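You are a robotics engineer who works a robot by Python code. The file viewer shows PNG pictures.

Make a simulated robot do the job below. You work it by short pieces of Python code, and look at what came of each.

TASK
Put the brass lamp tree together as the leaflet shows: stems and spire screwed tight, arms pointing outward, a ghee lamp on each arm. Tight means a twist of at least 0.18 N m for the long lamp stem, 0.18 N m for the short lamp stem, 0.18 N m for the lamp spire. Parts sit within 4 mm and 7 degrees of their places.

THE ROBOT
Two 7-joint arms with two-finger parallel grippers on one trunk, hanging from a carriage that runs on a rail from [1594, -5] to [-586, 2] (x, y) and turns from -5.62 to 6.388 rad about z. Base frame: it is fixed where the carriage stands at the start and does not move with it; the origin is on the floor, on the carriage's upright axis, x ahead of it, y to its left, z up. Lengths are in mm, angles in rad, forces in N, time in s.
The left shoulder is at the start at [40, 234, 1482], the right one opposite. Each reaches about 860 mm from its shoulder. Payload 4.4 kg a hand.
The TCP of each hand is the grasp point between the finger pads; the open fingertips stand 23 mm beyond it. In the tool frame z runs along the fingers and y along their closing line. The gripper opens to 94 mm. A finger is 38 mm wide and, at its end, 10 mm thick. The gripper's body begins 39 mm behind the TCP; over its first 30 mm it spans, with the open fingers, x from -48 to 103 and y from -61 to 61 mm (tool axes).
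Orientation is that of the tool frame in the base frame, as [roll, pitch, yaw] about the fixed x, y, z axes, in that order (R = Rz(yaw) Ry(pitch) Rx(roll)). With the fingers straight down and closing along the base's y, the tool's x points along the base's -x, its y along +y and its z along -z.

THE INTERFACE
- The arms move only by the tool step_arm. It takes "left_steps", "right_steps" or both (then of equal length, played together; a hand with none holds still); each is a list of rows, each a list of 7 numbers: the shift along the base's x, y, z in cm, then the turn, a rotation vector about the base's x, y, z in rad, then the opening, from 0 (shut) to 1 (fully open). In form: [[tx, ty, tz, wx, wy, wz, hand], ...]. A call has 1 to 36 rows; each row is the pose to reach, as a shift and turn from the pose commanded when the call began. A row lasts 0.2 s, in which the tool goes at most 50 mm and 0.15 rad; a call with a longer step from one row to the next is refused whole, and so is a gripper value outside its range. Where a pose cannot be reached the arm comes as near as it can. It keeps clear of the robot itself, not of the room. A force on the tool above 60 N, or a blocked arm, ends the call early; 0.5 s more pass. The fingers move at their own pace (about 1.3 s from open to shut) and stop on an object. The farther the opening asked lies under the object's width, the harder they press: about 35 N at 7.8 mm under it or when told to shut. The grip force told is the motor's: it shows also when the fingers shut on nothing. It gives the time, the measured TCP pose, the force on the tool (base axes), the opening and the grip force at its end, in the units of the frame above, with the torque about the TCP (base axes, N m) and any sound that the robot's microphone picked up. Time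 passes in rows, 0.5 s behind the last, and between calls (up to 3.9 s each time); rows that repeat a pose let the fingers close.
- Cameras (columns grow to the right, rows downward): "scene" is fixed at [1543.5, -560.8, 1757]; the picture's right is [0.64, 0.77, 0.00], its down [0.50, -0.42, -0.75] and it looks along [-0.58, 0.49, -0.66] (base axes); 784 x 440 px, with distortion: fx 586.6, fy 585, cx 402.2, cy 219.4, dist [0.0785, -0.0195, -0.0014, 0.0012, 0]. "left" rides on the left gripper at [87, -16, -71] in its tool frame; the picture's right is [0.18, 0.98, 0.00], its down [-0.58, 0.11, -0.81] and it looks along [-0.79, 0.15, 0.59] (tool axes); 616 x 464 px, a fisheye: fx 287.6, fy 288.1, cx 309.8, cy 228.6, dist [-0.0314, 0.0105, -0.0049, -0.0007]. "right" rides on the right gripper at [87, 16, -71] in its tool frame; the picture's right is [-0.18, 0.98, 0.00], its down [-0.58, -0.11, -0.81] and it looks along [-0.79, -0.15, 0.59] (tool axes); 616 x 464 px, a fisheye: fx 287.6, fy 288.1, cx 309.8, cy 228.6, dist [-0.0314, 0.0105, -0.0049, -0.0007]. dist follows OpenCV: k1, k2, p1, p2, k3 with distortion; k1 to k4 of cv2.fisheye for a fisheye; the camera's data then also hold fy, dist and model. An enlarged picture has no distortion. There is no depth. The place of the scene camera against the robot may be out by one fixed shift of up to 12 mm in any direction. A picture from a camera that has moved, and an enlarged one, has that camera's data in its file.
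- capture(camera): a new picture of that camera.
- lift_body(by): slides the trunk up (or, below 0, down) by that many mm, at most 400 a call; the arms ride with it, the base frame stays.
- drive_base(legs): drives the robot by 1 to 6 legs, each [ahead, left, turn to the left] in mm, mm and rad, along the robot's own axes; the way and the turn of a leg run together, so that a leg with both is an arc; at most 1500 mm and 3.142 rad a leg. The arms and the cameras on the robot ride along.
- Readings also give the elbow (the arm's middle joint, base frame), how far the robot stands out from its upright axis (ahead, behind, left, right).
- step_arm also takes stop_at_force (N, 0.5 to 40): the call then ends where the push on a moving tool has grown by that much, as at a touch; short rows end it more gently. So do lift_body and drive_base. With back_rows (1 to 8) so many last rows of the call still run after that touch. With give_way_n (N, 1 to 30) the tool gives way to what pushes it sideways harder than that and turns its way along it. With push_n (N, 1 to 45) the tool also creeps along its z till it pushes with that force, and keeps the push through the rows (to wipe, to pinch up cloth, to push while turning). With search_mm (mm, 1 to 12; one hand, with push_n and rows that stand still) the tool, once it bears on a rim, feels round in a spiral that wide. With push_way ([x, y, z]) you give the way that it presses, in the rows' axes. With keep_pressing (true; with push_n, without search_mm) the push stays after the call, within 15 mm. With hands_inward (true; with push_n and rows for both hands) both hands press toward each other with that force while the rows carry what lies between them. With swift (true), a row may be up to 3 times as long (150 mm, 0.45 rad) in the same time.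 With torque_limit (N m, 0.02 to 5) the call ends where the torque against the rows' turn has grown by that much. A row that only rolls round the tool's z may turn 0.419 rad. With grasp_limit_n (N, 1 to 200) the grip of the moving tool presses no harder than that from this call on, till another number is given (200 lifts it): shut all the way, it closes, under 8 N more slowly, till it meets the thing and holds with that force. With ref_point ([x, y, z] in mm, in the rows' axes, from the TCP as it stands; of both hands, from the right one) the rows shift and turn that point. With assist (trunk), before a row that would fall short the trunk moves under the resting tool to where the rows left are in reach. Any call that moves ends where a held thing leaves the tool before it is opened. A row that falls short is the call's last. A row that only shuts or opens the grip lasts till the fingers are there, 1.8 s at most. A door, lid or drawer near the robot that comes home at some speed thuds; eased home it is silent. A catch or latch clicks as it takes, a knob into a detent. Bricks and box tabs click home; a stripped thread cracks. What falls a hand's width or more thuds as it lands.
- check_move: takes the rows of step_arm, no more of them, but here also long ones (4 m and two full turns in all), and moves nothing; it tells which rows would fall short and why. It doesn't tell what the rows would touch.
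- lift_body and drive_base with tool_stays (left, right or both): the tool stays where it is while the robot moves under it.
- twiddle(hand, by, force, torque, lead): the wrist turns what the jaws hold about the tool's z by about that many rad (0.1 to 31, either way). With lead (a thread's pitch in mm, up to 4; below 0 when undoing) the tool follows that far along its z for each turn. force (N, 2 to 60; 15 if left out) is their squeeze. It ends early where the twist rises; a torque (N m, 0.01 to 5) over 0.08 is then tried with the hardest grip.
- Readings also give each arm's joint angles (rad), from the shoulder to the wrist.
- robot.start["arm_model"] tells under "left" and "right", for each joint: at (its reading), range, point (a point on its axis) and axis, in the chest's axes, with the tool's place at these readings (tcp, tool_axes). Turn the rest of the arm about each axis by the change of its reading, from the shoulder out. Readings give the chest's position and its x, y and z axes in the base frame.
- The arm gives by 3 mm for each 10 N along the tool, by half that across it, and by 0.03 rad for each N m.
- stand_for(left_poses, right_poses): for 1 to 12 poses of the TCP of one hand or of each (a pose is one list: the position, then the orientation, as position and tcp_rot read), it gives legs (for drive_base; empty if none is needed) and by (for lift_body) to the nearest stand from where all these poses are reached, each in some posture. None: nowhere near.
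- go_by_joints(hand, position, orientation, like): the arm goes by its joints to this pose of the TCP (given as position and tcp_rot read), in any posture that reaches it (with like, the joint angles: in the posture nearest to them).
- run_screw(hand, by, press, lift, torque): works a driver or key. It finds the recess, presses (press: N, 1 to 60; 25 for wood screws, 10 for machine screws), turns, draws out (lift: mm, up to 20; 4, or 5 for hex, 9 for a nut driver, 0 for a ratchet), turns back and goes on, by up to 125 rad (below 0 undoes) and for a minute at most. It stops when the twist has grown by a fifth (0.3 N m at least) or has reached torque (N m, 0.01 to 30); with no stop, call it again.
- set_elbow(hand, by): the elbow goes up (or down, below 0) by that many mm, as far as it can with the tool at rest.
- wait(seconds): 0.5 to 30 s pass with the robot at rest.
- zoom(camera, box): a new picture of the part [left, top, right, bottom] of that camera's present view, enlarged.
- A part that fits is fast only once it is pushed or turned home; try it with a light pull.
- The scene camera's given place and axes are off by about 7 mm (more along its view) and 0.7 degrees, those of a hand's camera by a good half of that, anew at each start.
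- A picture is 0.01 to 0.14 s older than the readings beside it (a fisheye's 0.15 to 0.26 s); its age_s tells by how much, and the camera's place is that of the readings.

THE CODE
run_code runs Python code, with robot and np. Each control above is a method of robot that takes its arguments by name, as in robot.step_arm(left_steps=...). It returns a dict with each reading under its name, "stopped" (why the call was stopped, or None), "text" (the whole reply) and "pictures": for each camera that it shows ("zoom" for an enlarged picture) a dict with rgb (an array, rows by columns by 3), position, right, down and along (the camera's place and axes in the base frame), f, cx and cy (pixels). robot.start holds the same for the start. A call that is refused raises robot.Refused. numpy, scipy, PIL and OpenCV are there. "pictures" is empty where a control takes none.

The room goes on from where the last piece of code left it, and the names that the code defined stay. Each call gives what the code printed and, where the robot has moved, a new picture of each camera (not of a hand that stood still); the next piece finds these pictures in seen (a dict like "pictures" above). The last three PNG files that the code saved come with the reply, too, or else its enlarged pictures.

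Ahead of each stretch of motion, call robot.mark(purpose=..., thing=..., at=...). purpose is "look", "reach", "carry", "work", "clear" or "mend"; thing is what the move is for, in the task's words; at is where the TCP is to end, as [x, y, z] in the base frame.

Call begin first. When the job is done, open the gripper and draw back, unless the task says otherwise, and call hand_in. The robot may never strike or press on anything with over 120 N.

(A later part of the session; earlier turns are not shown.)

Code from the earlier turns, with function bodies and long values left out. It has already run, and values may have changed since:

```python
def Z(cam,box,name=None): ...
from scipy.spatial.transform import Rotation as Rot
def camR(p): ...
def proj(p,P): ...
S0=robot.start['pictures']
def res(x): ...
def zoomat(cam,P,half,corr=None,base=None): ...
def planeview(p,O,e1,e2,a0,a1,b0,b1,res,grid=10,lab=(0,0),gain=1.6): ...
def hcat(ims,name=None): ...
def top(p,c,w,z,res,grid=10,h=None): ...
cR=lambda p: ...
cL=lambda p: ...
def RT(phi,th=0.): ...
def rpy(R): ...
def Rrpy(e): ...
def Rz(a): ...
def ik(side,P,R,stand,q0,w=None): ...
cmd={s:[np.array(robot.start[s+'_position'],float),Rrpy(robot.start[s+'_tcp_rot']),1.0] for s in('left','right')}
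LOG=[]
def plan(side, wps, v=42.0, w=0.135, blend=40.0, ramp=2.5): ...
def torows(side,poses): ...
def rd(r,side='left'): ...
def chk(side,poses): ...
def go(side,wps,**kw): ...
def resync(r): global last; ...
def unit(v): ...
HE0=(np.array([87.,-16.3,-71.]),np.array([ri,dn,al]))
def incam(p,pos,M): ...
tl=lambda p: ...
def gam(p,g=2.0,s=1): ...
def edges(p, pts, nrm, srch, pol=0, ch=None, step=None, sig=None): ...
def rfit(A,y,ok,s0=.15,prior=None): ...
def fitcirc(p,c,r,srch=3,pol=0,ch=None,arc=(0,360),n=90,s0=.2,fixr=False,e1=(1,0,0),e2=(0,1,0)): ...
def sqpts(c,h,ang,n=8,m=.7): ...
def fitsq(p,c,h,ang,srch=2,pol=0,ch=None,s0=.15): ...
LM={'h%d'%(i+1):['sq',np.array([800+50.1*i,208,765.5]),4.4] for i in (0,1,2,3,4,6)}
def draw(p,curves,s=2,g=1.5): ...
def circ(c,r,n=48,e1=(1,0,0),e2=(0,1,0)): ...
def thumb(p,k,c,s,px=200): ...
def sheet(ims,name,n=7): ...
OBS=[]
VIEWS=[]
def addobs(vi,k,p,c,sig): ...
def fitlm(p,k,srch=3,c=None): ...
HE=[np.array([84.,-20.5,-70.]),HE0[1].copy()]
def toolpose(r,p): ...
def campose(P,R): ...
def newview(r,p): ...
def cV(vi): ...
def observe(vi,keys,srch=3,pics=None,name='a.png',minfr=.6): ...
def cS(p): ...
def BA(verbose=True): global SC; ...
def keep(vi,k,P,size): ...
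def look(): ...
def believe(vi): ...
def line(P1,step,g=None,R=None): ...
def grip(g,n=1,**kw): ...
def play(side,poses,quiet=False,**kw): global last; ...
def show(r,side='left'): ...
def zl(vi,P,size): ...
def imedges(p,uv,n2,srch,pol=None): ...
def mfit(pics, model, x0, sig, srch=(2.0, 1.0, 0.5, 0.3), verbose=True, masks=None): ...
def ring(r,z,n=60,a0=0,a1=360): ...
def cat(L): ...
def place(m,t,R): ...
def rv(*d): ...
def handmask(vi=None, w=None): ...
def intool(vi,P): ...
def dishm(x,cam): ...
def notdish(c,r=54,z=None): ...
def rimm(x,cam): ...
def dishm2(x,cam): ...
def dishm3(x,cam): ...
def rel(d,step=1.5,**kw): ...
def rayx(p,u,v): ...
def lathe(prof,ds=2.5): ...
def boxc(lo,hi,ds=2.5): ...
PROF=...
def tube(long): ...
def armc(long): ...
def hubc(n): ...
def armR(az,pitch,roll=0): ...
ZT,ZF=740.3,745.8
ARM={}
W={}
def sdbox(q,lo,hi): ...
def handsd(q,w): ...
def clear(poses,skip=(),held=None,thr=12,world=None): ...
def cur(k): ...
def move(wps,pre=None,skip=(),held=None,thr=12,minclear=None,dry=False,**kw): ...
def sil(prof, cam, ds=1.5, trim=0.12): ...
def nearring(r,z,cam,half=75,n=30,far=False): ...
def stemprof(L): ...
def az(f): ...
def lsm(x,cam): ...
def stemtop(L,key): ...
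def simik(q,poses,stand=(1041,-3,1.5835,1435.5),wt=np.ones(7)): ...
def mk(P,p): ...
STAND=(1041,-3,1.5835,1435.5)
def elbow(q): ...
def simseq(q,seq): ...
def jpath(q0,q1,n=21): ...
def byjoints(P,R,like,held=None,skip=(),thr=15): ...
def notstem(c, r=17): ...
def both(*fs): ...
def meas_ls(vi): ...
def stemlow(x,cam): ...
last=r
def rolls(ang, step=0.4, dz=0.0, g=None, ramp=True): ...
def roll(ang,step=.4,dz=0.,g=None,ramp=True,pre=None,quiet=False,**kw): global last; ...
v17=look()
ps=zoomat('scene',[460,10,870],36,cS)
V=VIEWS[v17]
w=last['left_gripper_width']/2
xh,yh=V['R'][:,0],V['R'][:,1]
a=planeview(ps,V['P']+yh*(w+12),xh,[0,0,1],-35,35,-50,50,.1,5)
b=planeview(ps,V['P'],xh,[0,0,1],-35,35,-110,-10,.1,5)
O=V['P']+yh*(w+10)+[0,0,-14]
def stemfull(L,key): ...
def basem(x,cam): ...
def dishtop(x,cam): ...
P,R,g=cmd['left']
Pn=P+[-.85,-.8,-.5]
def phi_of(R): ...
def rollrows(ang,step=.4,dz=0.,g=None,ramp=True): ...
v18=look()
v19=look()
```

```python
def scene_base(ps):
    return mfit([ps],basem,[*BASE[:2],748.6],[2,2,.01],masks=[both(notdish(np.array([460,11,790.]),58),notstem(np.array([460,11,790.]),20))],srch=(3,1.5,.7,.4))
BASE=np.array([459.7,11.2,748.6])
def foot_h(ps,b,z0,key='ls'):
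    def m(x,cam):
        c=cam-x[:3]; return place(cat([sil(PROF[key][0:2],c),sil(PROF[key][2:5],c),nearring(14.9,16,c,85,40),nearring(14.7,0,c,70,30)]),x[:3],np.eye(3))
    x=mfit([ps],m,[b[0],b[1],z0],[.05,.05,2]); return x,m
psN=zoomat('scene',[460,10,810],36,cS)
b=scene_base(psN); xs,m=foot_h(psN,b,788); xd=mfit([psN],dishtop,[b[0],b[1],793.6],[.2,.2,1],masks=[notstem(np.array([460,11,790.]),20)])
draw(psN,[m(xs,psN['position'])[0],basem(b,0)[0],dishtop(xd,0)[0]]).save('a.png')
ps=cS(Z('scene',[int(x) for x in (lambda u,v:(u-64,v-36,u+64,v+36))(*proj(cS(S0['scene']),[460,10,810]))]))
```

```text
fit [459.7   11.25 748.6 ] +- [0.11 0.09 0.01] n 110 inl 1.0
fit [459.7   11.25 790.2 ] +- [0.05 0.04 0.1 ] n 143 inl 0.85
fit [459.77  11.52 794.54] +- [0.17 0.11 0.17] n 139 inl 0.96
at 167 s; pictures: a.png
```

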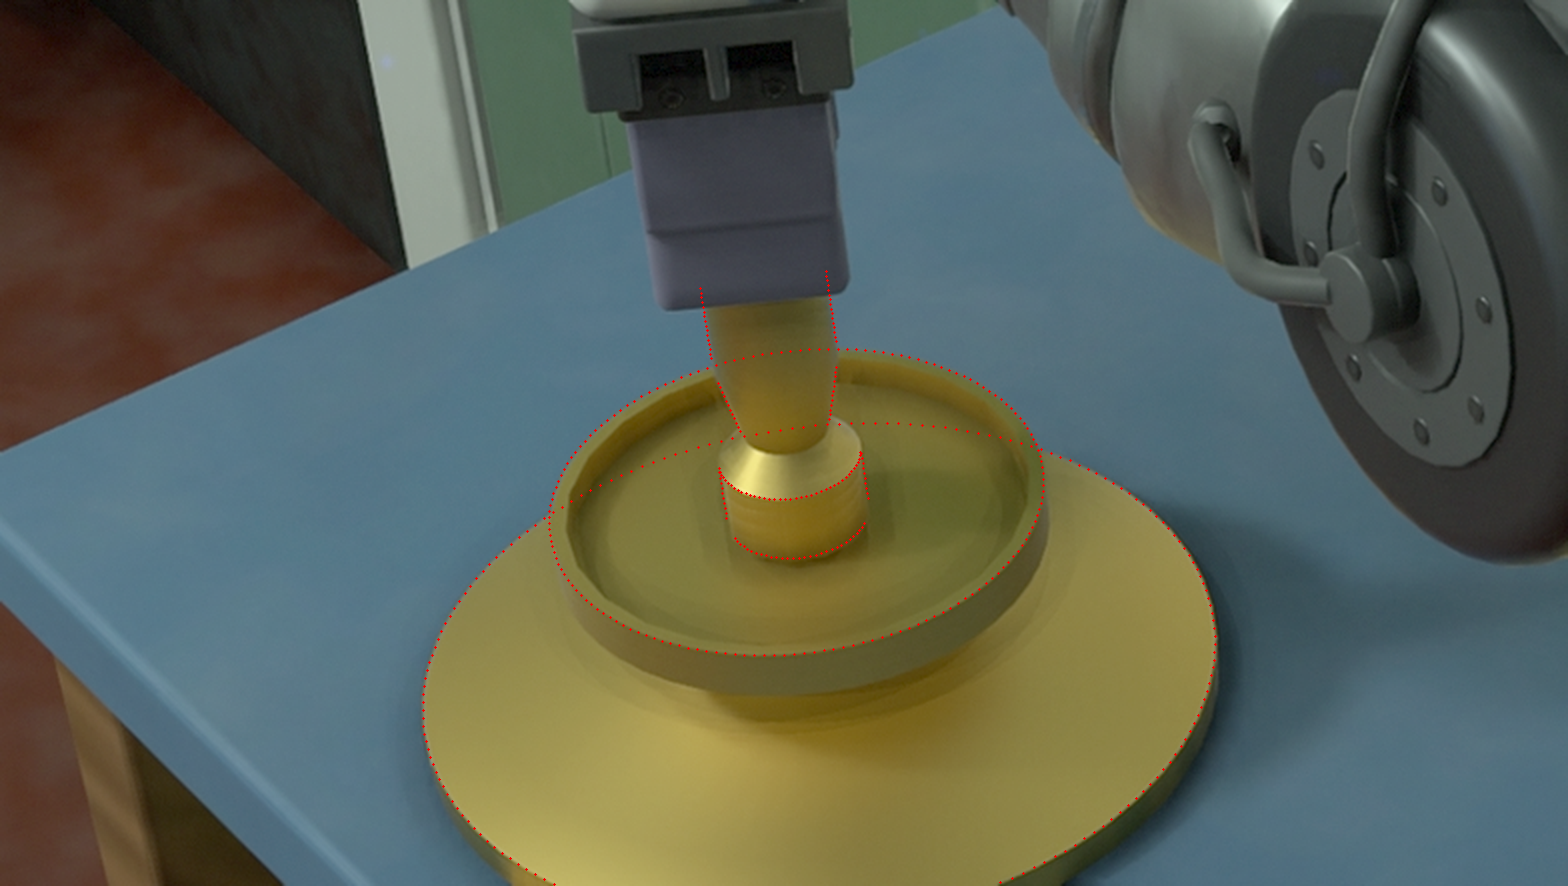

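```python
def meas_stem(vi,key,L,zfoot,xy,pic=True,zs=.7):
    V=VIEWS[vi]; c=np.array([xy[0],xy[1],zfoot]); pl=zl(vi,c+[0,0,L*.52],L*.55+5); m=stemfull(L,key)
    x=mfit([pl],m,[*c,0,0],[2,2,zs,.3,.3],masks=[handmask(vi)],srch=(3,1.5,.7,.3))
    t=intool(vi,x[:3]+rv(x[3],x[4],0)[:,2]*L); print('  foot in tool',intool(vi,x[:3]),'top',t,'world',V['R']@t)
    if pic: draw(pl,[m(x,pl['position'])[0]],1).save('a.png')
    return x,t
x,t=meas_stem(v19,'ls',105,790.2,BASE)
```

```text
fit [459.26   8.44 788.64  -0.5    0.06] +- [0.07 0.12 0.19 0.1  0.06] n 212 inl 0.87
  foot in tool [  0.08   0.11 102.31] top [ 0.07  0.12 -2.69] world [0.14 0.02 2.69]
at 167 s; pictures: a.png
```

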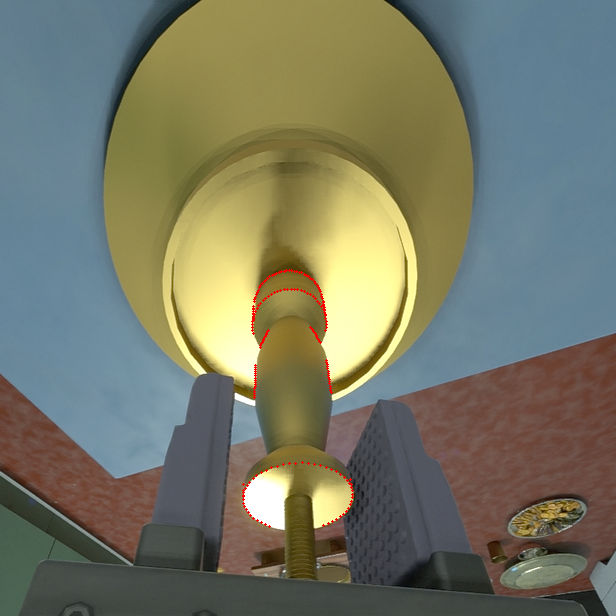

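```python
P,R,g=cmd['left']; Rn=Rot.from_rotvec([.006,.003,0]).as_matrix()@R; Pn=P+[0,0,1.2]
r=play('left',[(Pn,Rn,g),(Pn,Rn,0.)],quiet=True); cmd['left'][1]=RT(phi_of(Rn))
r=roll(5.3,.3,dz=-1.05,torque_limit=.15); print('tool axis',rd(last)[1][:,2]*1000)
if not r['stopped']:
    r=roll(-5.3,.4,pre=.42); print('tool axis',rd(last)[1][:,2]*1000)
psN=zoomat('scene',[460,10,810],36,cS); b=scene_base(psN); xs,m=foot_h(psN,b,789)
v20=look(); x,t=meas_stem(v20,'ls',105,xs[2],BASE,zs=2)
```

```text
t 172.2   | [458.6   9.7 891.9] meas-cmd [-0.01  0.43  0.22] mrad [-3. -2.  1.] F [0.7, 3.1, 0.6] T [0.02, 0.06, 0.03] w 29.0 gf 11.8 
    q [-1.133, 0.784, 0.337, 1.672, 0.998, -0.768, -2.95] el [536.5, -187.6, 1297.4]
    turned 5.3
tool axis [   2.24   -3.37 -999.99]
t 176.3   | [459.2   8.4 890.8] meas-cmd [ 0.59 -0.87 -0.88] mrad [ 1.  8. 12.] F [-0.6, 0.1, -0.1] T [0.0, 0.05, -0.02] w 40.0 gf 0.0 
    q [-0.101, -0.031, 1.52, 1.679, 0.101, -1.634, 1.082] el [784.4, -2.2, 1061.8]
    turned -5.3
tool axis [  -8.06    1.28 -999.97]
fit [459.69  11.25 748.6 ] +- [0.11 0.09 0.01] n 110 inl 1.0
fit [459.68  11.23 789.2 ] +- [0.05 0.04 0.11] n 141 inl 0.79
fit [458.83   7.99 787.99  -0.2   -0.01] +- [0.07 0.12 0.2  0.1  0.06] n 211 inl 0.88
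  foot in tool [  0.28   0.8  103.54] top [ 0.14 -0.23 -1.45] world [-0.11  0.23  1.45]
at 176 s; pictures: scene, a.png
```

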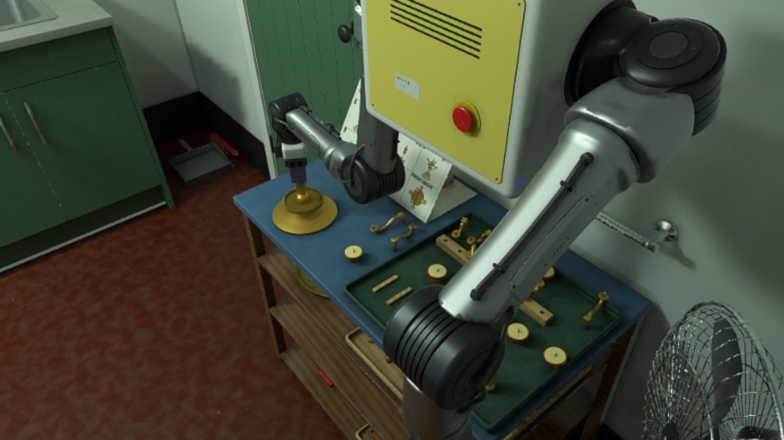

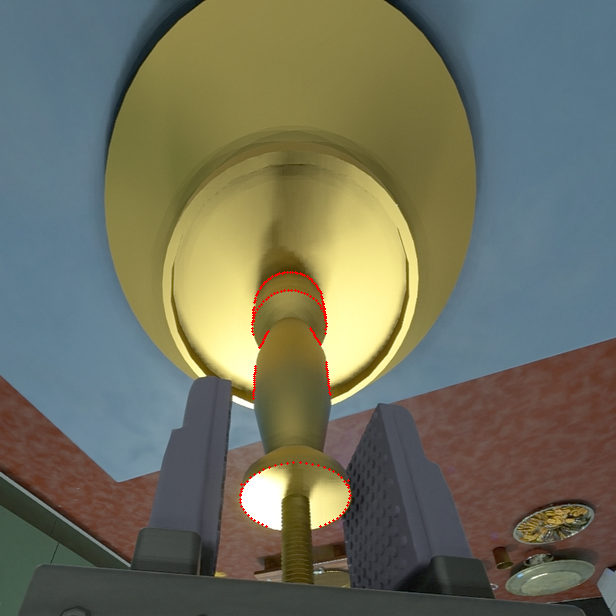

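```python
r=roll(5.3,.22,dz=-1.05,pre=0.,torque_limit=.13)
psN=zoomat('scene',[460,10,810],36,cS); b=scene_base(psN); xs,m=foot_h(psN,b,788.2)
```

```text
t 182.6 STOP: stopped in row 26 (left hand): the torque grew by the amount asked; the commanded pose is now the measured one | [459.6  10.5 890.2] meas-cmd [ 0.99  1.23 -0.54] mrad [-7. -9. -0.] F [-0.1, -0.4, 0.1] T [0.0, -0.02, -0.1] w 28.8 gf 13.2 
    q [-1.065, 0.665, 0.428, 1.667, 0.967, -0.897, -2.517] el [565.4, -205.9, 1269.4]
    turned 4.75
fit [459.68  11.24 748.6 ] +- [0.11 0.09 0.01] n 110 inl 1.0
fit [459.67  11.23 788.24] +- [0.05 0.04 0.11] n 146 inl 0.77
at 183 s; pictures: scene, left, 246_zoom.png
```

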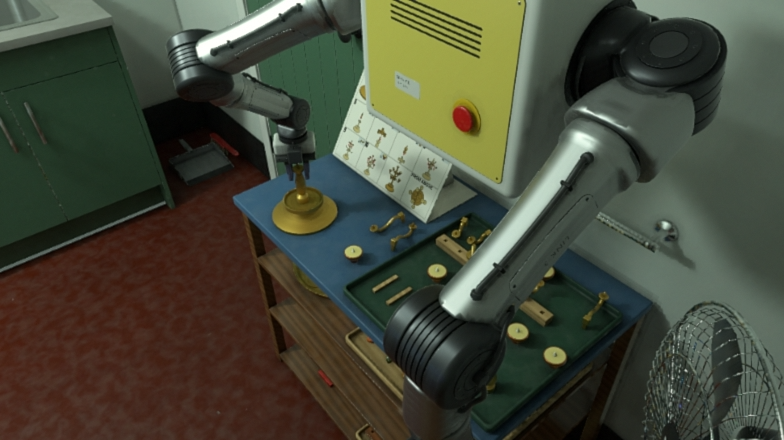

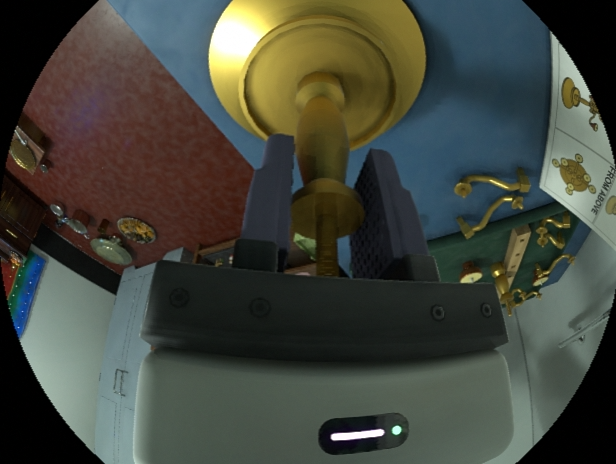

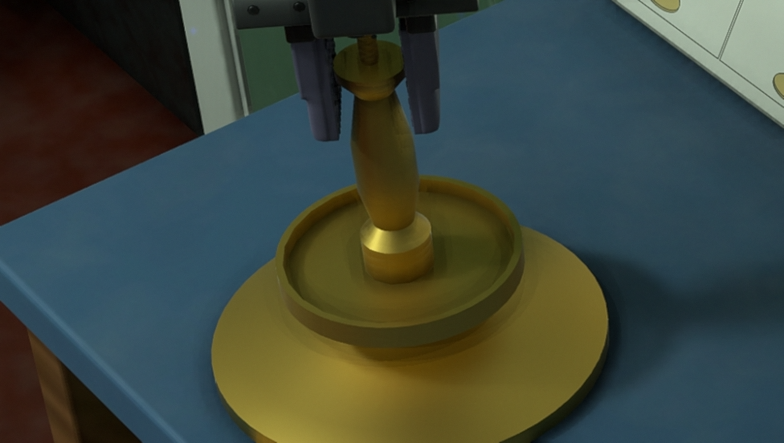

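```python
psA=psN
r=grip(0,3,grasp_limit_n=200)
T0=r['left_torque'][2]
r=roll(.5,.02,dz=-.05,ramp=False,torque_limit=float(np.clip(.27-T0,.2,.38))); print(r['text'][-300:])
psN=zoomat('scene',[460,10,810],36,cS)
hcat([top(psA,BASE,60,794.5,.16,0),top(psN,BASE,60,794.5,.16,0)],'a.png')
```

```text
t 183.3   | [459.6  10.5 890.3] meas-cmd [ 0.99  1.23 -0.44] mrad [ -5. -10.   5.] F [0.1, -0.2, -0.8] T [-0.06, 0.04, 0.04] w 28.8 gf 34.4 
    q [-1.059, 0.656, 0.438, 1.669, 0.963, -0.909, -2.522] el [568.2, -207.3, 1269.1]
    {'left_mean force': [-0.25, 0.28, 0.19], 'right_mean force': [0.17, 0.13, 0.1]}
t 184.2 STOP: stopped in row 2 (left hand): the torque grew by the amount asked; the commanded pose is now the measured one | [459.6  10.4 890.2] meas-cmd [ 0.99  1.13 -0.54] mrad [-7. -9. -0.] F [0.8, 0.0, 0.7] T [-0.12, 0.16, -0.15] w 28.7 gf 33.8 
    q [-1.061, 0.66, 0.435, 1.669, 0.965, -0.904, -2.529] el [569.7, -207.1, 1270.4]
    turned 0.01
 heading: [1043.0, -6.7, 1.581]
stands out: [274.0, 347.0, 692.0, 293.0]
chest position: [1040.9, -2.6, 1434.7]
chest axes: [[-0.0127, 0.9999, 0.0], [-0.9999, -0.0127, 0.0], [0.0, 0.0, 1.0]]
stopped in row 2 (left hand): the torque grew by the amount asked; the commanded pose is now the measured one
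at 184 s; pictures: scene, a.png
```

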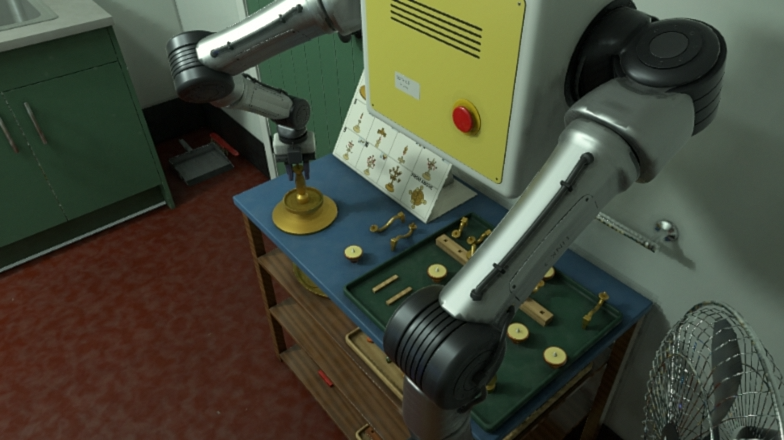

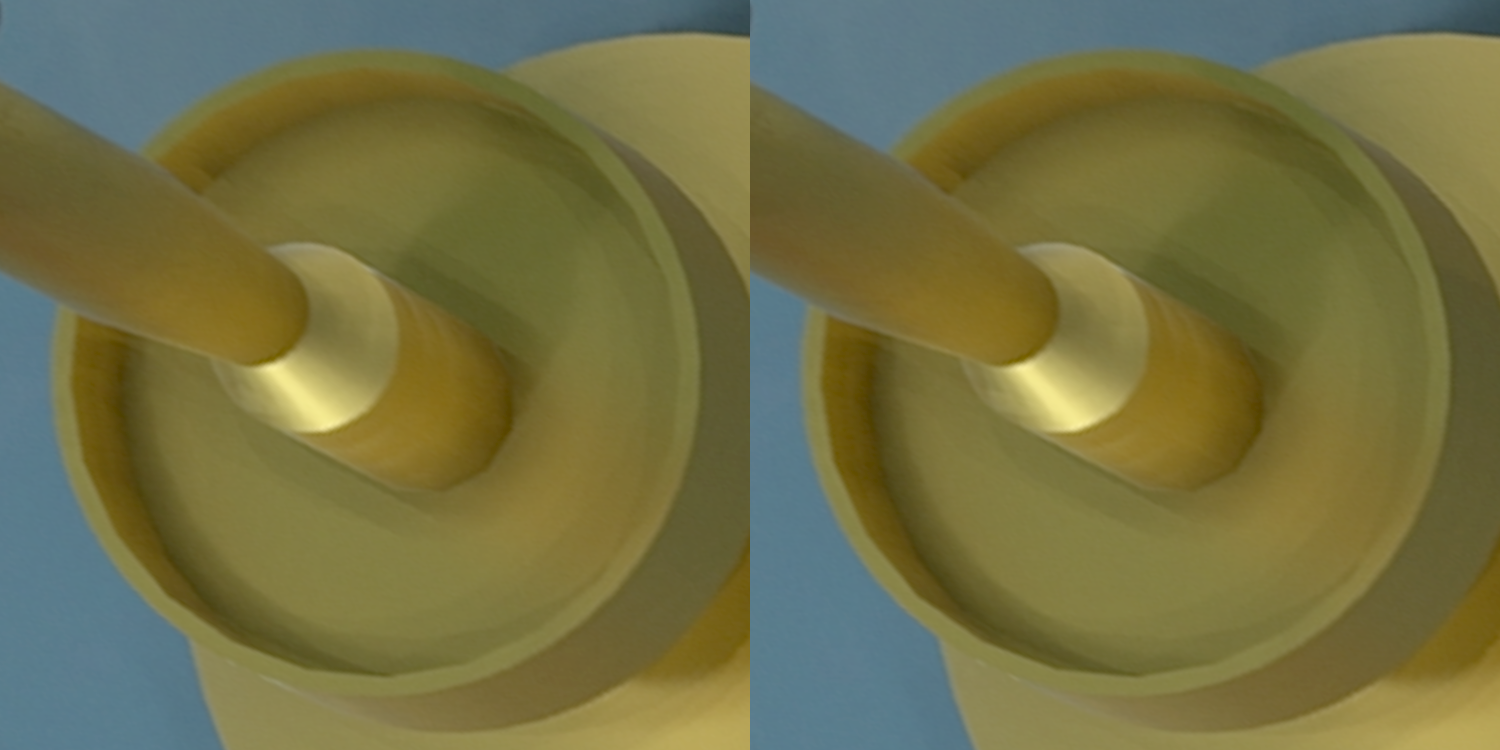

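```python
def nudge(a):
    P,R,g=cmd['left']; r=play('left',[(P,Rz(-a/2)@R,g),(P,Rz(-a)@R,g)],quiet=True); print('nudge',a,'T',r['left_torque'],'F',r['left_force'],'yaw',r['left_tcp_rot'][2],'q7',r['left_joint angles'][6]); return r
print('yaw',last['left_tcp_rot'][2])
r=nudge(.012)
for i in range(3):
    T=r['left_torque'][2]
    if T>=.25: break
    r=nudge(.008)
```

```text
yaw 2.555
nudge 0.012 T [0.07, -0.12, -0.04] F [0.6, -0.5, 0.0] yaw 2.555 q7 -2.527
nudge 0.008 T [0.17, -0.19, 0.13] F [-0.6, -0.6, 0.4] yaw 2.553 q7 -2.529
nudge 0.008 T [0.04, 0.0, 0.28] F [0.2, -0.7, 0.2] yaw 2.547 q7 -2.534
at 186 s; pictures: scene
```

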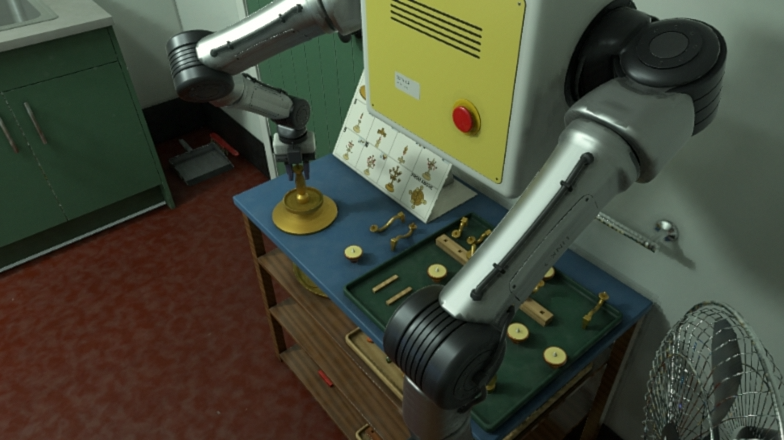

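```python
BASE=np.array([459.7,11.25,748.6]); ZD=787.3
W['base']=lathe(PROF['base'],4)+[*BASE[:2],ZT]; W['ls']=lathe(PROF['ls'])+[*BASE[:2],ZD]
H4=LM['hub4'][1]; print(H4)
robot.mark(purpose='reach',thing='four-way hub',at=[float(H4[0]),float(H4[1]),771])
P,R,g=cmd['left']; cmd['left'][0]=np.array([459.7,11.2,890.5])
wps=[dict(P=[459.7,11.2,965],R=RT(phi_of(R)+10),g=.6,b=22),dict(P=[800,5,900],R=RT(-110),g=1.),dict(P=[H4[0],H4[1],850],R=RT(-90),b=30),dict(P=[H4[0],H4[1],812],v=20)]
ps=move(wps,pre=.46,dry=True); Q=simik(last['left_joint angles'],ps,STAND); print(Q[-1],abs(np.diff(Q,axis=0)).max())
r=move(wps,pre=.46)
v21=look()
```

```text
[951.68   3.03 764.21]
  clearances: [('ls', 'finger', 6.7, 0), ('ls', 'body', 7.2, 0)] rows 23
[-0.94 -0.34 -0.11  1.8  -0.37 -0.89  0.01] 0.20945401576326766
  clearances: [('ls', 'finger', 6.7, 0), ('ls', 'body', 7.2, 0)] rows 23
t 194.6   | [951.6   1.7 811.7] meas-cmd [-0.08 -1.33 -0.3 ] mrad [11.  1.  9.] F [-0.3, 0.1, 0.5] T [0.01, -0.02, 0.04] w 92.9 gf 0.0 
    q [-0.627, 0.318, -0.826, 1.805, -0.295, -1.166, 0.953] el [712.0, -161.5, 1128.1]
at 195 s; pictures: scene, left
```

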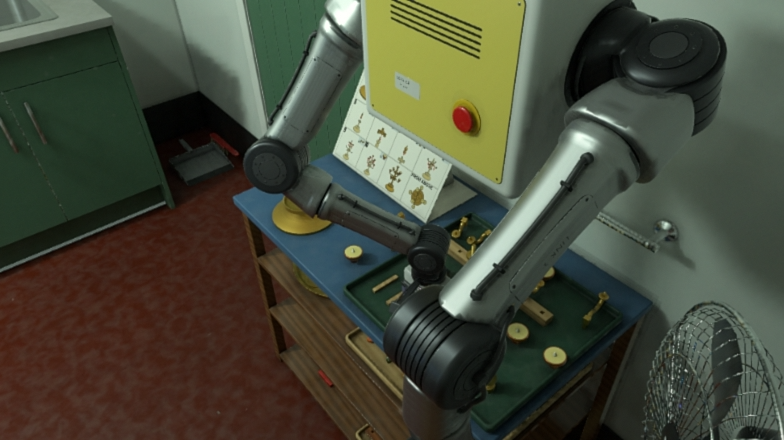

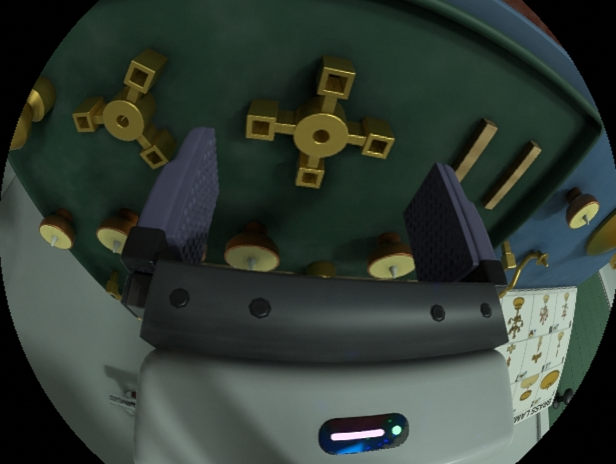

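```python
def seg(a,b,n=6,m=.15):
    a,b=np.array(a,float),np.array(b,float); t=np.linspace(m,1-m,n)[:,None]; return a+(b-a)*t,np.tile(unit(b-a),(n,1))
def sq(cx,h,z,n=5): 
    c=[(cx-h,-h,z),(cx+h,-h,z),(cx+h,h,z),(cx-h,h,z)]; return cat([seg(c[i],c[(i+1)%4],n) for i in range(4)])
def hubm(n,skip=()):
    L=[ring(13.95,0,48),ring(4.28,0,16)]
    for k in range(n):
        if k not in skip: L.append(place(cat([sq(31,7.15,0),sq(31,4.3,0)]),0,Rz(2*np.pi*k/n)))
    M=cat(L)
    return lambda x,cam: place(M,x[:3],rv(x[3],x[4],0)@Rz(np.radians(x[5])))
def fithub(vi,n,c,a,sig=(2,2,1.5,.05,.05,2),mask=None,name='a.png',srch=(2,1,.5,.3),skip=()):
    p=zl(vi,c,44); m=hubm(n,skip); x=mfit([p],m,[*c,0,0,a],sig,masks=[handmask(vi) if mask is None else both(handmask(vi),mask)],srch=srch)
    if name: draw(p,[m(x,0)[0]],2 if name=='a.png' else 1).save(name)
    print('  in tool',intool(vi,x[:3]),'angle to tool',round(x[5]-phi_of(VIEWS[vi]['R']),2)); return x,p
observe(v21,['lamp1','lamp2','lamp3','lamp5','hub3'],3,name='b.png',minfr=.8)
x,p=fithub(v21,4,H4,-.3); addobs(v21,'hub4',p,x[:3],5e-4); BA()
x,p=fithub(v21,4,LM['hub4'][1],-.3)
x3,p3=fithub(v21,3,LM['hub3'][1],-.3,name=None)
```

```text
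lamp1 [1.61 1.9  0.  ] 20.2 0.56 0.22 REJECT
lamp2 [ 0.86 -2.84  0.  ] 20.2 0.51 0.22 REJECT
lamp3 [ 1.3 -6.4  0. ] 20.2 0.51 0.16 REJECT
lamp5 [-0.6  1.6  0. ] 20.2 0.54 0.17 REJECT
hub3 [-1.3  -0.72  0.  ] 2.4 0.52 0.18 REJECT
fit [952.22   5.11 761.08  -0.01  -0.    -0.2 ] +- [0.04 0.1  0.14 0.05 0.05 0.06] n 187 inl 0.69
  in tool [-3.03 -0.23 51.52] angle to tool 89.33
scene [ -2.01   0.26 -12.08  -0.47   9.96  -5.77] HE [ 83.05 -21.5  -69.05] +- [0.03 0.03 0.05] rot [-3.44 -3.31  6.25] +- [0.74 0.95 1.07] rms 0.3 worst [(1, 'h7', 0.7), (1, 'lamp1', 0.7), (0, 'lamp1', 0.5), (2, 'lamp1', 0.5)]
 view 7 [459.23  11.44 828.28] -reading [-0.17 -0.36  0.88] -cam [ 0.41  0.33 -0.96] -cmd [ 1.06 -0.24 -0.72] rot [-0.   -0.03  0.  ]
 view 9 [1090.1   311.03  839.05] -reading [ 0.3  -0.57  0.25] -cam [-0.62 -0.1  -0.64] -cmd [-1.69 -0.5   0.13] rot [-0.05 -0.03  0.09]
 view 12 [590.45 -34.07 851.7 ] -reading [2.55 0.83 0.7 ] -cam [ 1.66  1.08 -0.85] -cmd [0.55 1.83 1.4 ] rot [ 0.2  -0.62 -0.24]
 view 21 [951.32   1.31 812.55] -reading [-0.28 -0.39  0.85] -cam [-1.22  0.06 -0.86] -cmd [-0.36 -1.72  0.55] rot [-0.03  0.1   0.  ]
fit [951.45   5.   761.05  -0.01  -0.    -0.21] +- [0.04 0.1  0.14 0.05 0.05 0.06] n 183 inl 0.71
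  in tool [-3.08 -0.22 51.54] angle to tool 89.33
fit [1061.86    3.44  762.83   -0.      0.     -0.2 ] +- [0.38 0.34 0.52 0.05 0.05 0.17] n 167 inl 0.4
  in tool [  -0.65 -110.61   49.61] angle to tool 89.33
at 195 s; pictures: b.png, a.png
```

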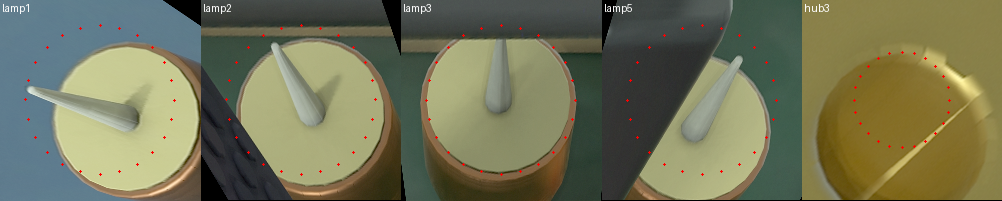

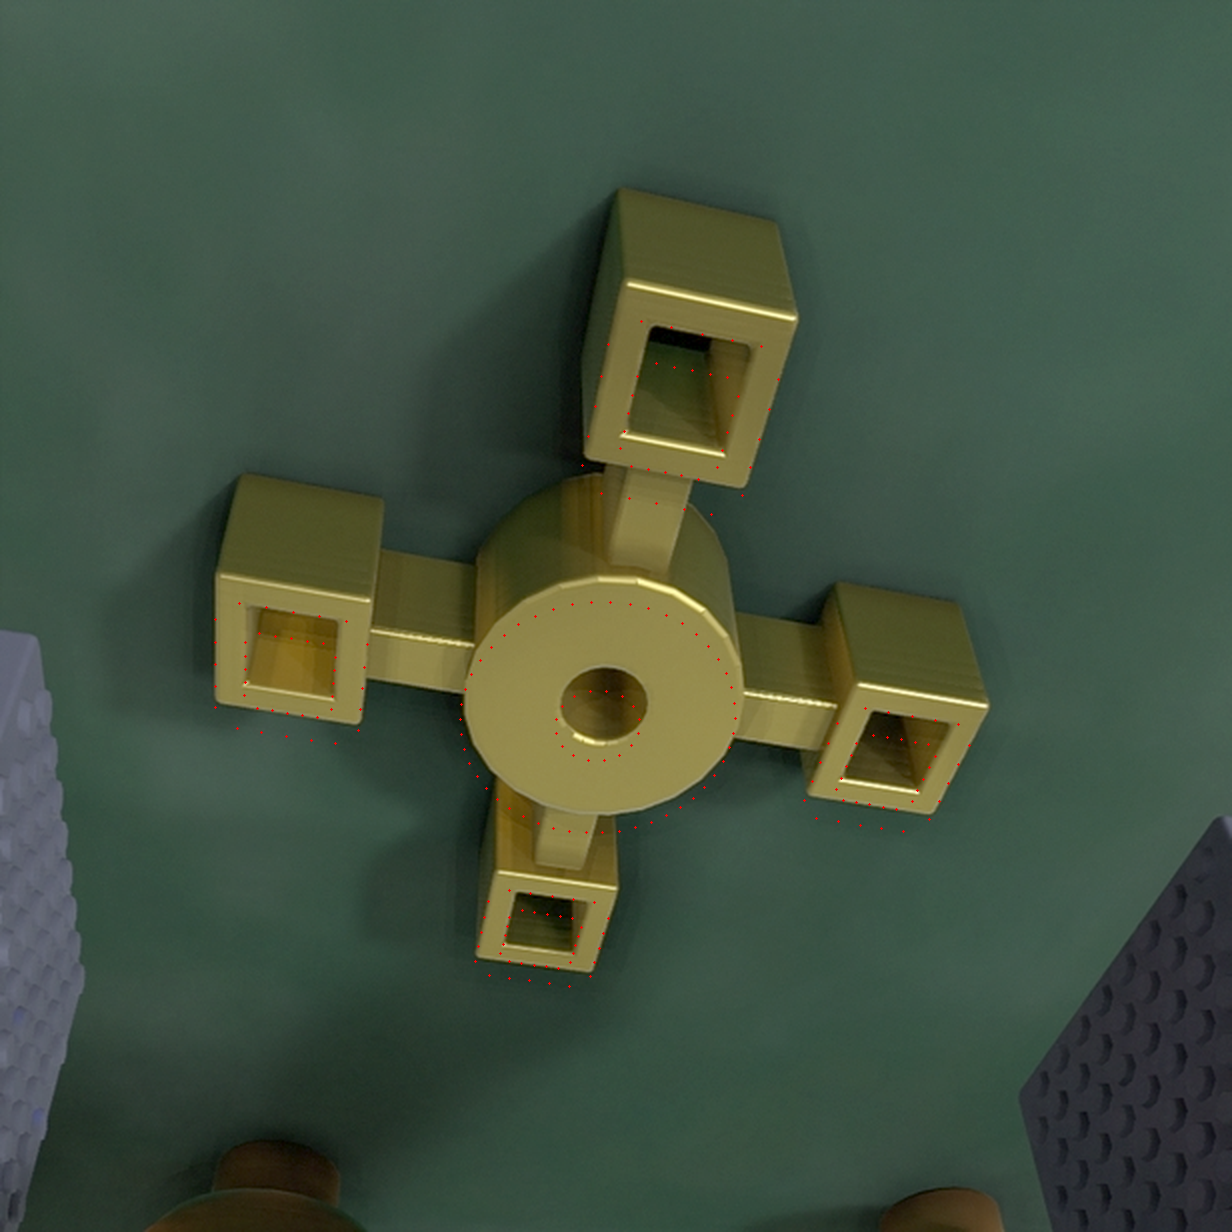

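```python
OBS[:]=[o for o in OBS if o[0]!=v21]; BA(0)
c=robot.capture(camera='left'); pn=c['pictures']['left']; po=VIEWS[v21]['base']; print(c['text'],c['taken'])
print(pn['position'],po['position'],1000*Rot.from_matrix(camR(pn).T@camR(po)).as_rotvec(),pn['age_s'],po['age_s'])
P,R,P1,P2=toolpose(last,pn); R2=Rot.from_matrix(camR(pn).T@HE0[1]).as_matrix(); print(P1,P2,1000*Rot.from_matrix(R2@cmd['left'][1].T).as_rotvec(),1000*Rot.from_matrix(rd(last)[1]@cmd['left'][1].T).as_rotvec())
print(np.abs(pn['rgb'].astype(int)-po['rgb']).mean())
hcat([draw(cV(v21)(po),[circ(LM[k][1],20.2,20) for k in('lamp1','lamp2','lamp3','lamp5')],1),draw(incam(pn,*campose(P2,R2)),[circ(LM[k][1],20.2,20) for k in('lamp1','lamp2','lamp3','lamp5')],1)],'a.png')
```

```text
taken 
[969.6 -86.5 883.3] [969.6 -86.5 883.3] [-0.  0.  0.] 0.202 0.202
[951.6   1.7 811.7] [952.54   1.25 813.41] [12.37  1.53  7.43] [11.    0.64  8.8 ]
0.9504905116435289
at 195 s; pictures: a.png
```

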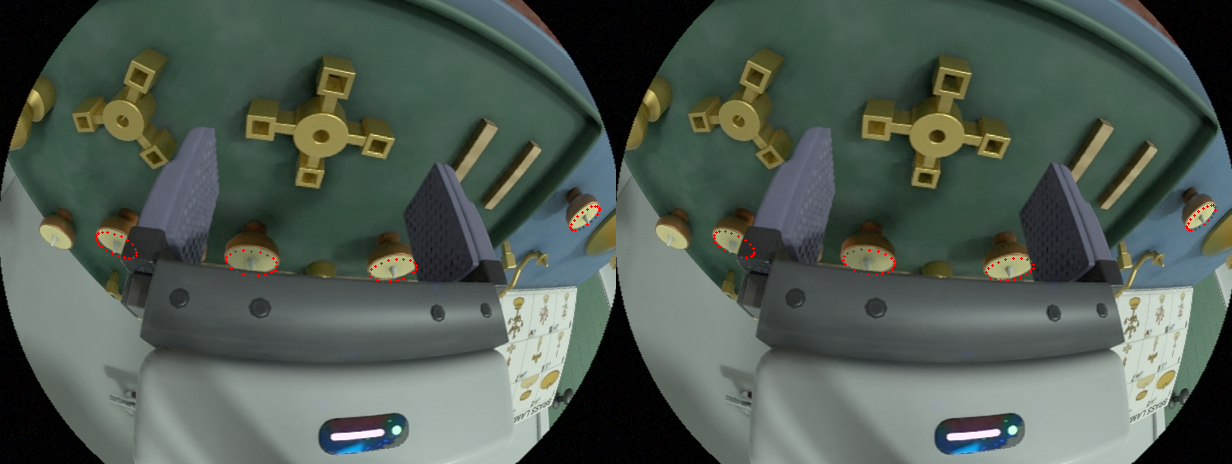

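```python
r=robot.wait(seconds=.5); last=r; LOG.append(r); show(r)
v22=look()
observe(v22,['lamp1','lamp2','lamp3','lamp5'],3,name='b.png',minfr=.75)
x,p=fithub(v22,4,H4,-.3,srch=(2.5,1.2,.5,.3))
```

```text
t 195.1   | [951.6   1.7 811.6] meas-cmd [-0.08 -1.33 -0.4 ] mrad [11. -2.  9.] F [0.7, -1.3, -0.3] T [0.03, 0.02, 0.02] w 92.9 gf 0.1 
    q [-0.627, 0.318, -0.826, 1.805, -0.295, -1.166, 0.953] el [712.0, -161.5, 1128.1]
    {'left_mean force': [0.14, -0.15, -0.08], 'right_mean force': [0.4, -0.1, -0.22]}
lamp1 [ 1.31 -0.42  0.  ] 20.17 0.97 0.16 
lamp2 [ 0.7  -0.29  0.  ] 20.18 0.71 0.12 REJECT
lamp3 [0.77 0.24 0.  ] 20.19 0.68 0.09 REJECT
lamp5 [1.13 0.47 0.  ] 20.2 0.57 0.08 REJECT
fit [952.34   2.56 764.05  -0.01  -0.01  -0.18] +- [0.04 0.08 0.12 0.05 0.05 0.06] n 224 inl 0.96
  in tool [-0.56 -0.29 48.45] angle to tool 89.37
at 195 s; pictures: scene, b.png, a.png
```

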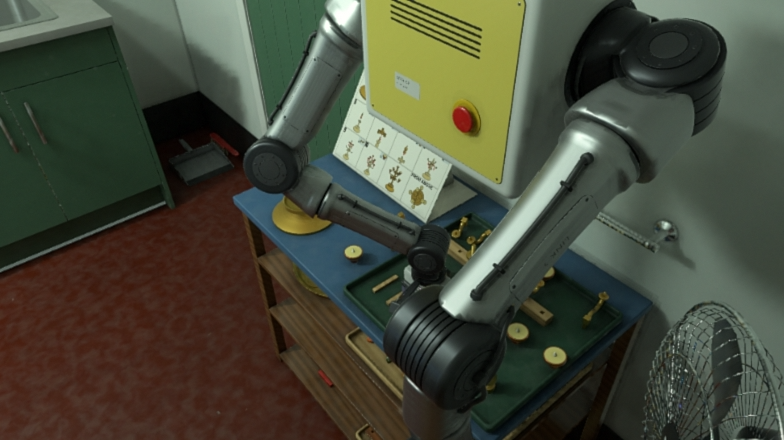

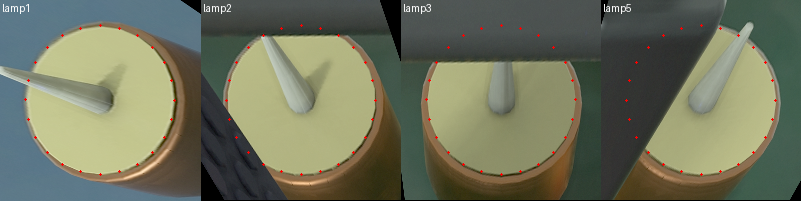

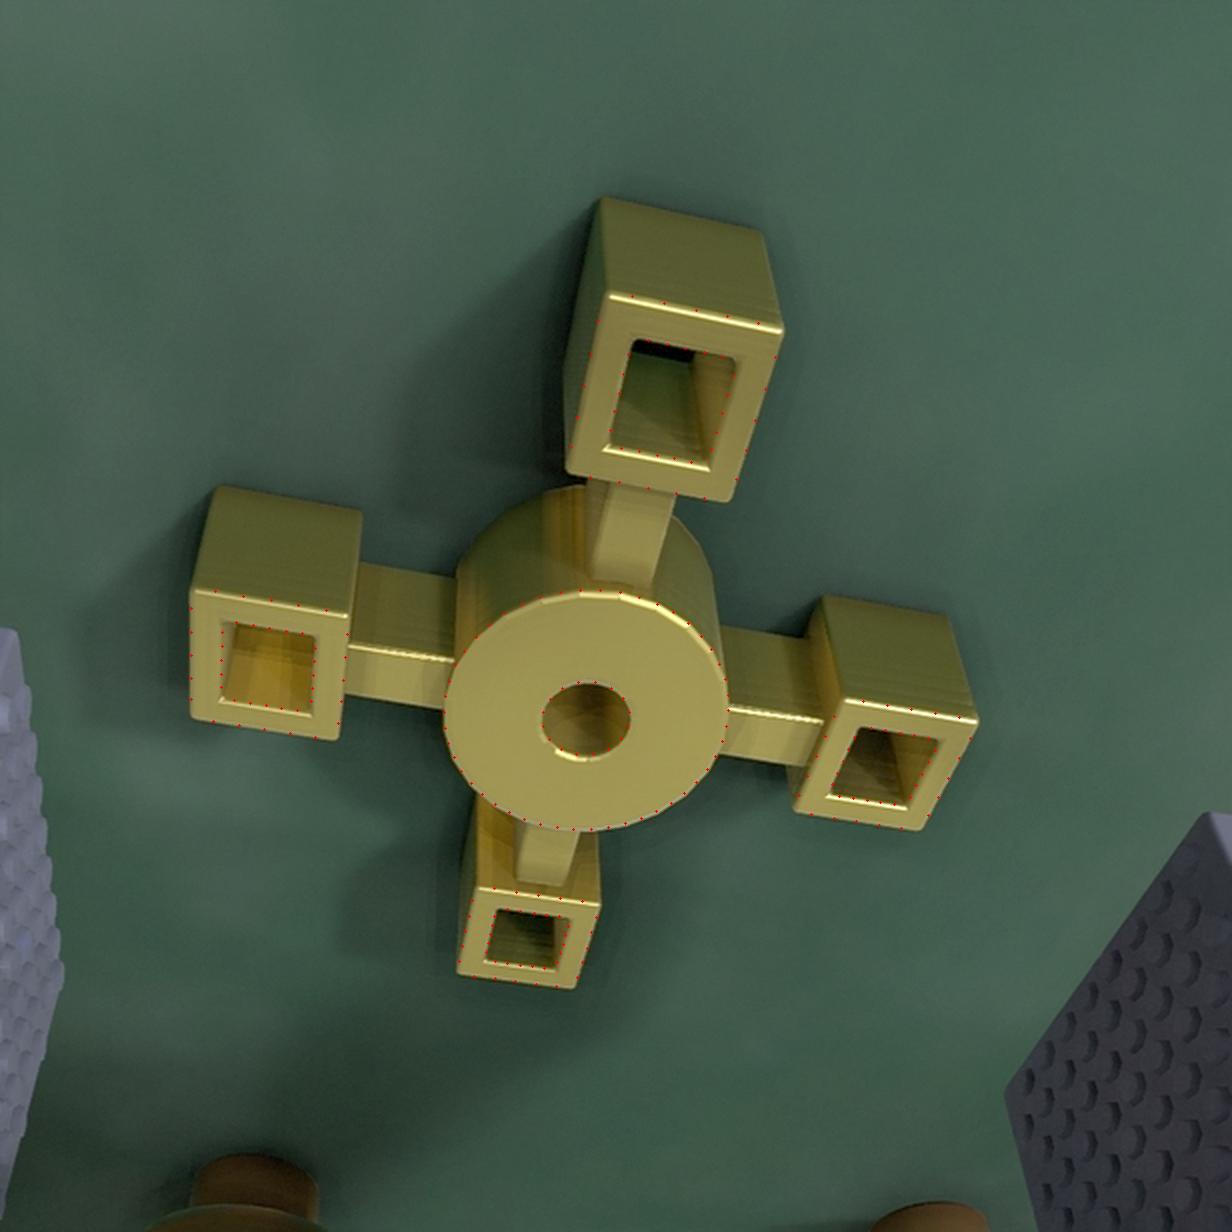

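```python
def move(wps,pre=None,post=None,skip=(),held=None,thr=12,dry=False,hold=1,**kw):
    pk={k:kw.pop(k) for k in('v','w','blend','ramp') if k in kw}
    c0=list(cmd['left']); ps0=[]
    if pre is not None: ps0=[(c0[0],c0[1],pre)]; cmd['left']=[c0[0],c0[1],pre]
    ps=ps0+plan('left',wps,**pk); cmd['left']=c0
    clear(ps,skip,held,thr); t=chk('left',ps)
    if 'every row is in reach' not in t: raise RuntimeError(t)
    ps=ps+[ps[-1]]*hold
    if post is not None: ps=ps+[(ps[-1][0],ps[-1][1],post)]
    if dry: return ps
    return play('left',ps,**kw)
addobs(v22,'hub4',p,x[:3],4e-4); h4=x.copy(); believe(v22)
Pg=np.array([h4[0],h4[1],h4[2]+7]); Rg=RT(-90+h4[5])
r=move([dict(P=Pg,R=Rg,g=.95,v=18)],post=0.)
del W['hub4']; heldh=((hubc(4)+[h4[0],h4[1],h4[2]-18])-Pg)@Rg
ZL=ZD+105
robot.mark(purpose='carry',thing='four-way hub',at=[459.7,11.2,float(ZL+25)])
if 70<r['left_gripper_width']<78:
    r=move([dict(P=Pg+[0,0,70],b=45),dict(P=[620,10,975]),dict(P=[459.7,11.2,975],R=RT(-90),b=18),dict(P=[459.7,11.2,ZL+30+25+5],v=12)],held=heldh,blend=80)
    v23=look()
```

```text
clearances: [('floor', 'finger', 2.3, 3), ('hub4', 'finger', 5.6, 3)] rows 4
t 197.2   | [953.3   3.2 770.2] meas-cmd [ 0.96  0.64 -0.85] mrad [-1. -2.  1.] F [-1.0, 1.3, 1.0] T [0.1, -0.04, 0.03] w 76.0 gf 34.0 
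    q [-0.562, 0.288, -0.836, 1.639, -0.269, -1.072, 0.965] el [725.5, -141.7, 1117.5]
    {'left_mean force': [-0.09, -0.16, 0.01], 'right_mean force': [0.01, 0.03, -0.22]}
  clearances: [('ls', 'finger', 7.0, 17), ('floor', 'held', 8.4, 0), ('floor', 'finger', 10.4, 0), ('ls', 'held', 11.2, 17)] rows 18
t 201.2   | [460.1  11.4 951.5] meas-cmd [ 0.4  0.2 -0.8] mrad [-1. -2. -2.] F [-0.6, 0.7, -2.6] T [-0.01, 0.0, -0.01] w 76.0 gf 35.2 
    q [-0.642, 1.681, -1.04, 1.85, -0.536, -0.22, 2.138] el [430.4, 52.1, 1436.5]
at 201 s; pictures: scene, left
```

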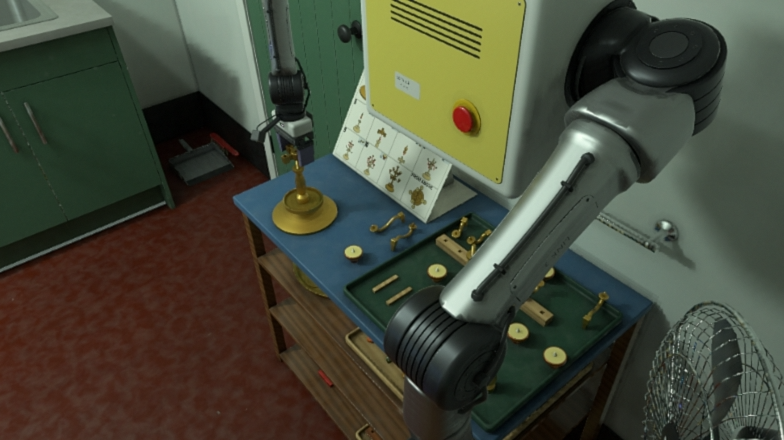

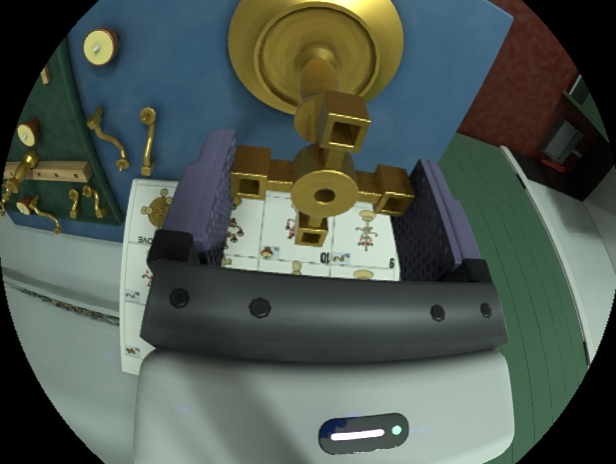

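```python
def notheld(vi,cloud,r=2.5):
    from scipy.spatial import cKDTree
    V=VIEWS[vi]; Pw=cloud@V['R'].T+V['P']
    def f(P,p):
        o=p['position']; d=Pw-o; dist=np.linalg.norm(d,axis=1); t=cKDTree(d/dist[:,None]); e=P-o; de=np.linalg.norm(e,axis=1)
        a,i=t.query(e/de[:,None]); return (a*dist[i]>r)|(dist[i]>de)
    return f
def treeaxis(vi,extra=None,top=None,mask=None,name=None):
    # base rim, dish rim and the stem's collar, on one upright axis
    pb=zl(vi,[*BASE[:2],790],92)
    def m(x,cam):
        c=cam-[x[0],x[1],0]; return place(cat([ring(84.7,748.6,160),ring(51.9,794.5,100)]),x[:3],np.eye(3))
    mk=both(handmask(vi),notstem(np.array([460,11,790.]),18),*( [mask] if mask else []))
    x=mfit([pb],m,[BASE[0],BASE[1],0],[3,3,2],masks=[mk],srch=(3,1.5,.7,.4))
    return x,pb,m
V=VIEWS[v23]; xh,ph=fithub(v23,4,V['P']+V['R']@[0,0,7],0,sig=(2,2,2,1,1,2),name=None)
xt,pb,m=treeaxis(v23,mask=notheld(v23,heldh)); print('hub - tree',xh[:3]-xt)
pc=zl(v23,[*BASE[:2],ZL],30)
def colm(x,cam):
    c=cam-x[:3]; return place(cat([ring(14.9,0,60),nearring(14.9,-5,c,70,20)]),x[:3],np.eye(3))
xc=mfit([pc],colm,[xt[0],xt[1],ZL+xt[2]],[1.5,1.5,.3],masks=[notheld(v23,heldh)]); print('hub - collar',xh[:3]-xc)
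ps=zoomat('scene',[460,10,915],36,cS)
hs=hubm(4); xs=mfit([ps],hs,[*(xh[:3]-xt+[BASE[0],BASE[1],0]),xh[3],xh[4],xh[5]],[1,1,.05,.05,.05,.5]); xcs=mfit([ps],colm,[*BASE[:2],ZL],[1,1,.05]); print('scene hub - collar',xs[:3]-xcs)
hcat([draw(ph,[hs(xh,0)[0]],1),draw(pb,[m(xt,pb['position'])[0]],1),draw(pc,[colm(xc,pc['position'])[0]],1)],'a.png'); draw(ps,[hs(xs,0)[0],colm(xcs,ps['position'])[0]]).save('b.png')
for k in('L1','L2'): keep(v23,k,np.array(ARM[k][:3])+armR(*ARM[k][3:])@[40,0,10],55)
```

```text
fit [460.75  11.97 941.48   0.04  -0.12  -0.12] +- [0.05 0.12 0.12 0.14 0.11 0.08] n 214 inl 0.89
  in tool [-0.24 -0.06 10.13] angle to tool 90.03
fit [460.72  10.14  -2.77] +- [0.05 0.06 0.15] n 183 inl 0.86
hub - tree [  0.03   1.83 944.25]
fit [460.48  10.08 889.47] +- [0.03 0.17 0.28] n 33 inl 1.0
hub - collar [ 0.27  1.88 52.01]
fit [461.52  13.18 944.25   0.05  -0.12   0.05] +- [0.17 0.11 0.05 0.05 0.05 0.25] n 168 inl 0.42
fit [459.72  10.84 892.3 ] +- [0.13 0.11 0.05] n 77 inl 0.78
scene hub - collar [ 1.8   2.34 51.95]
at 201 s; pictures: a.png, b.png
```

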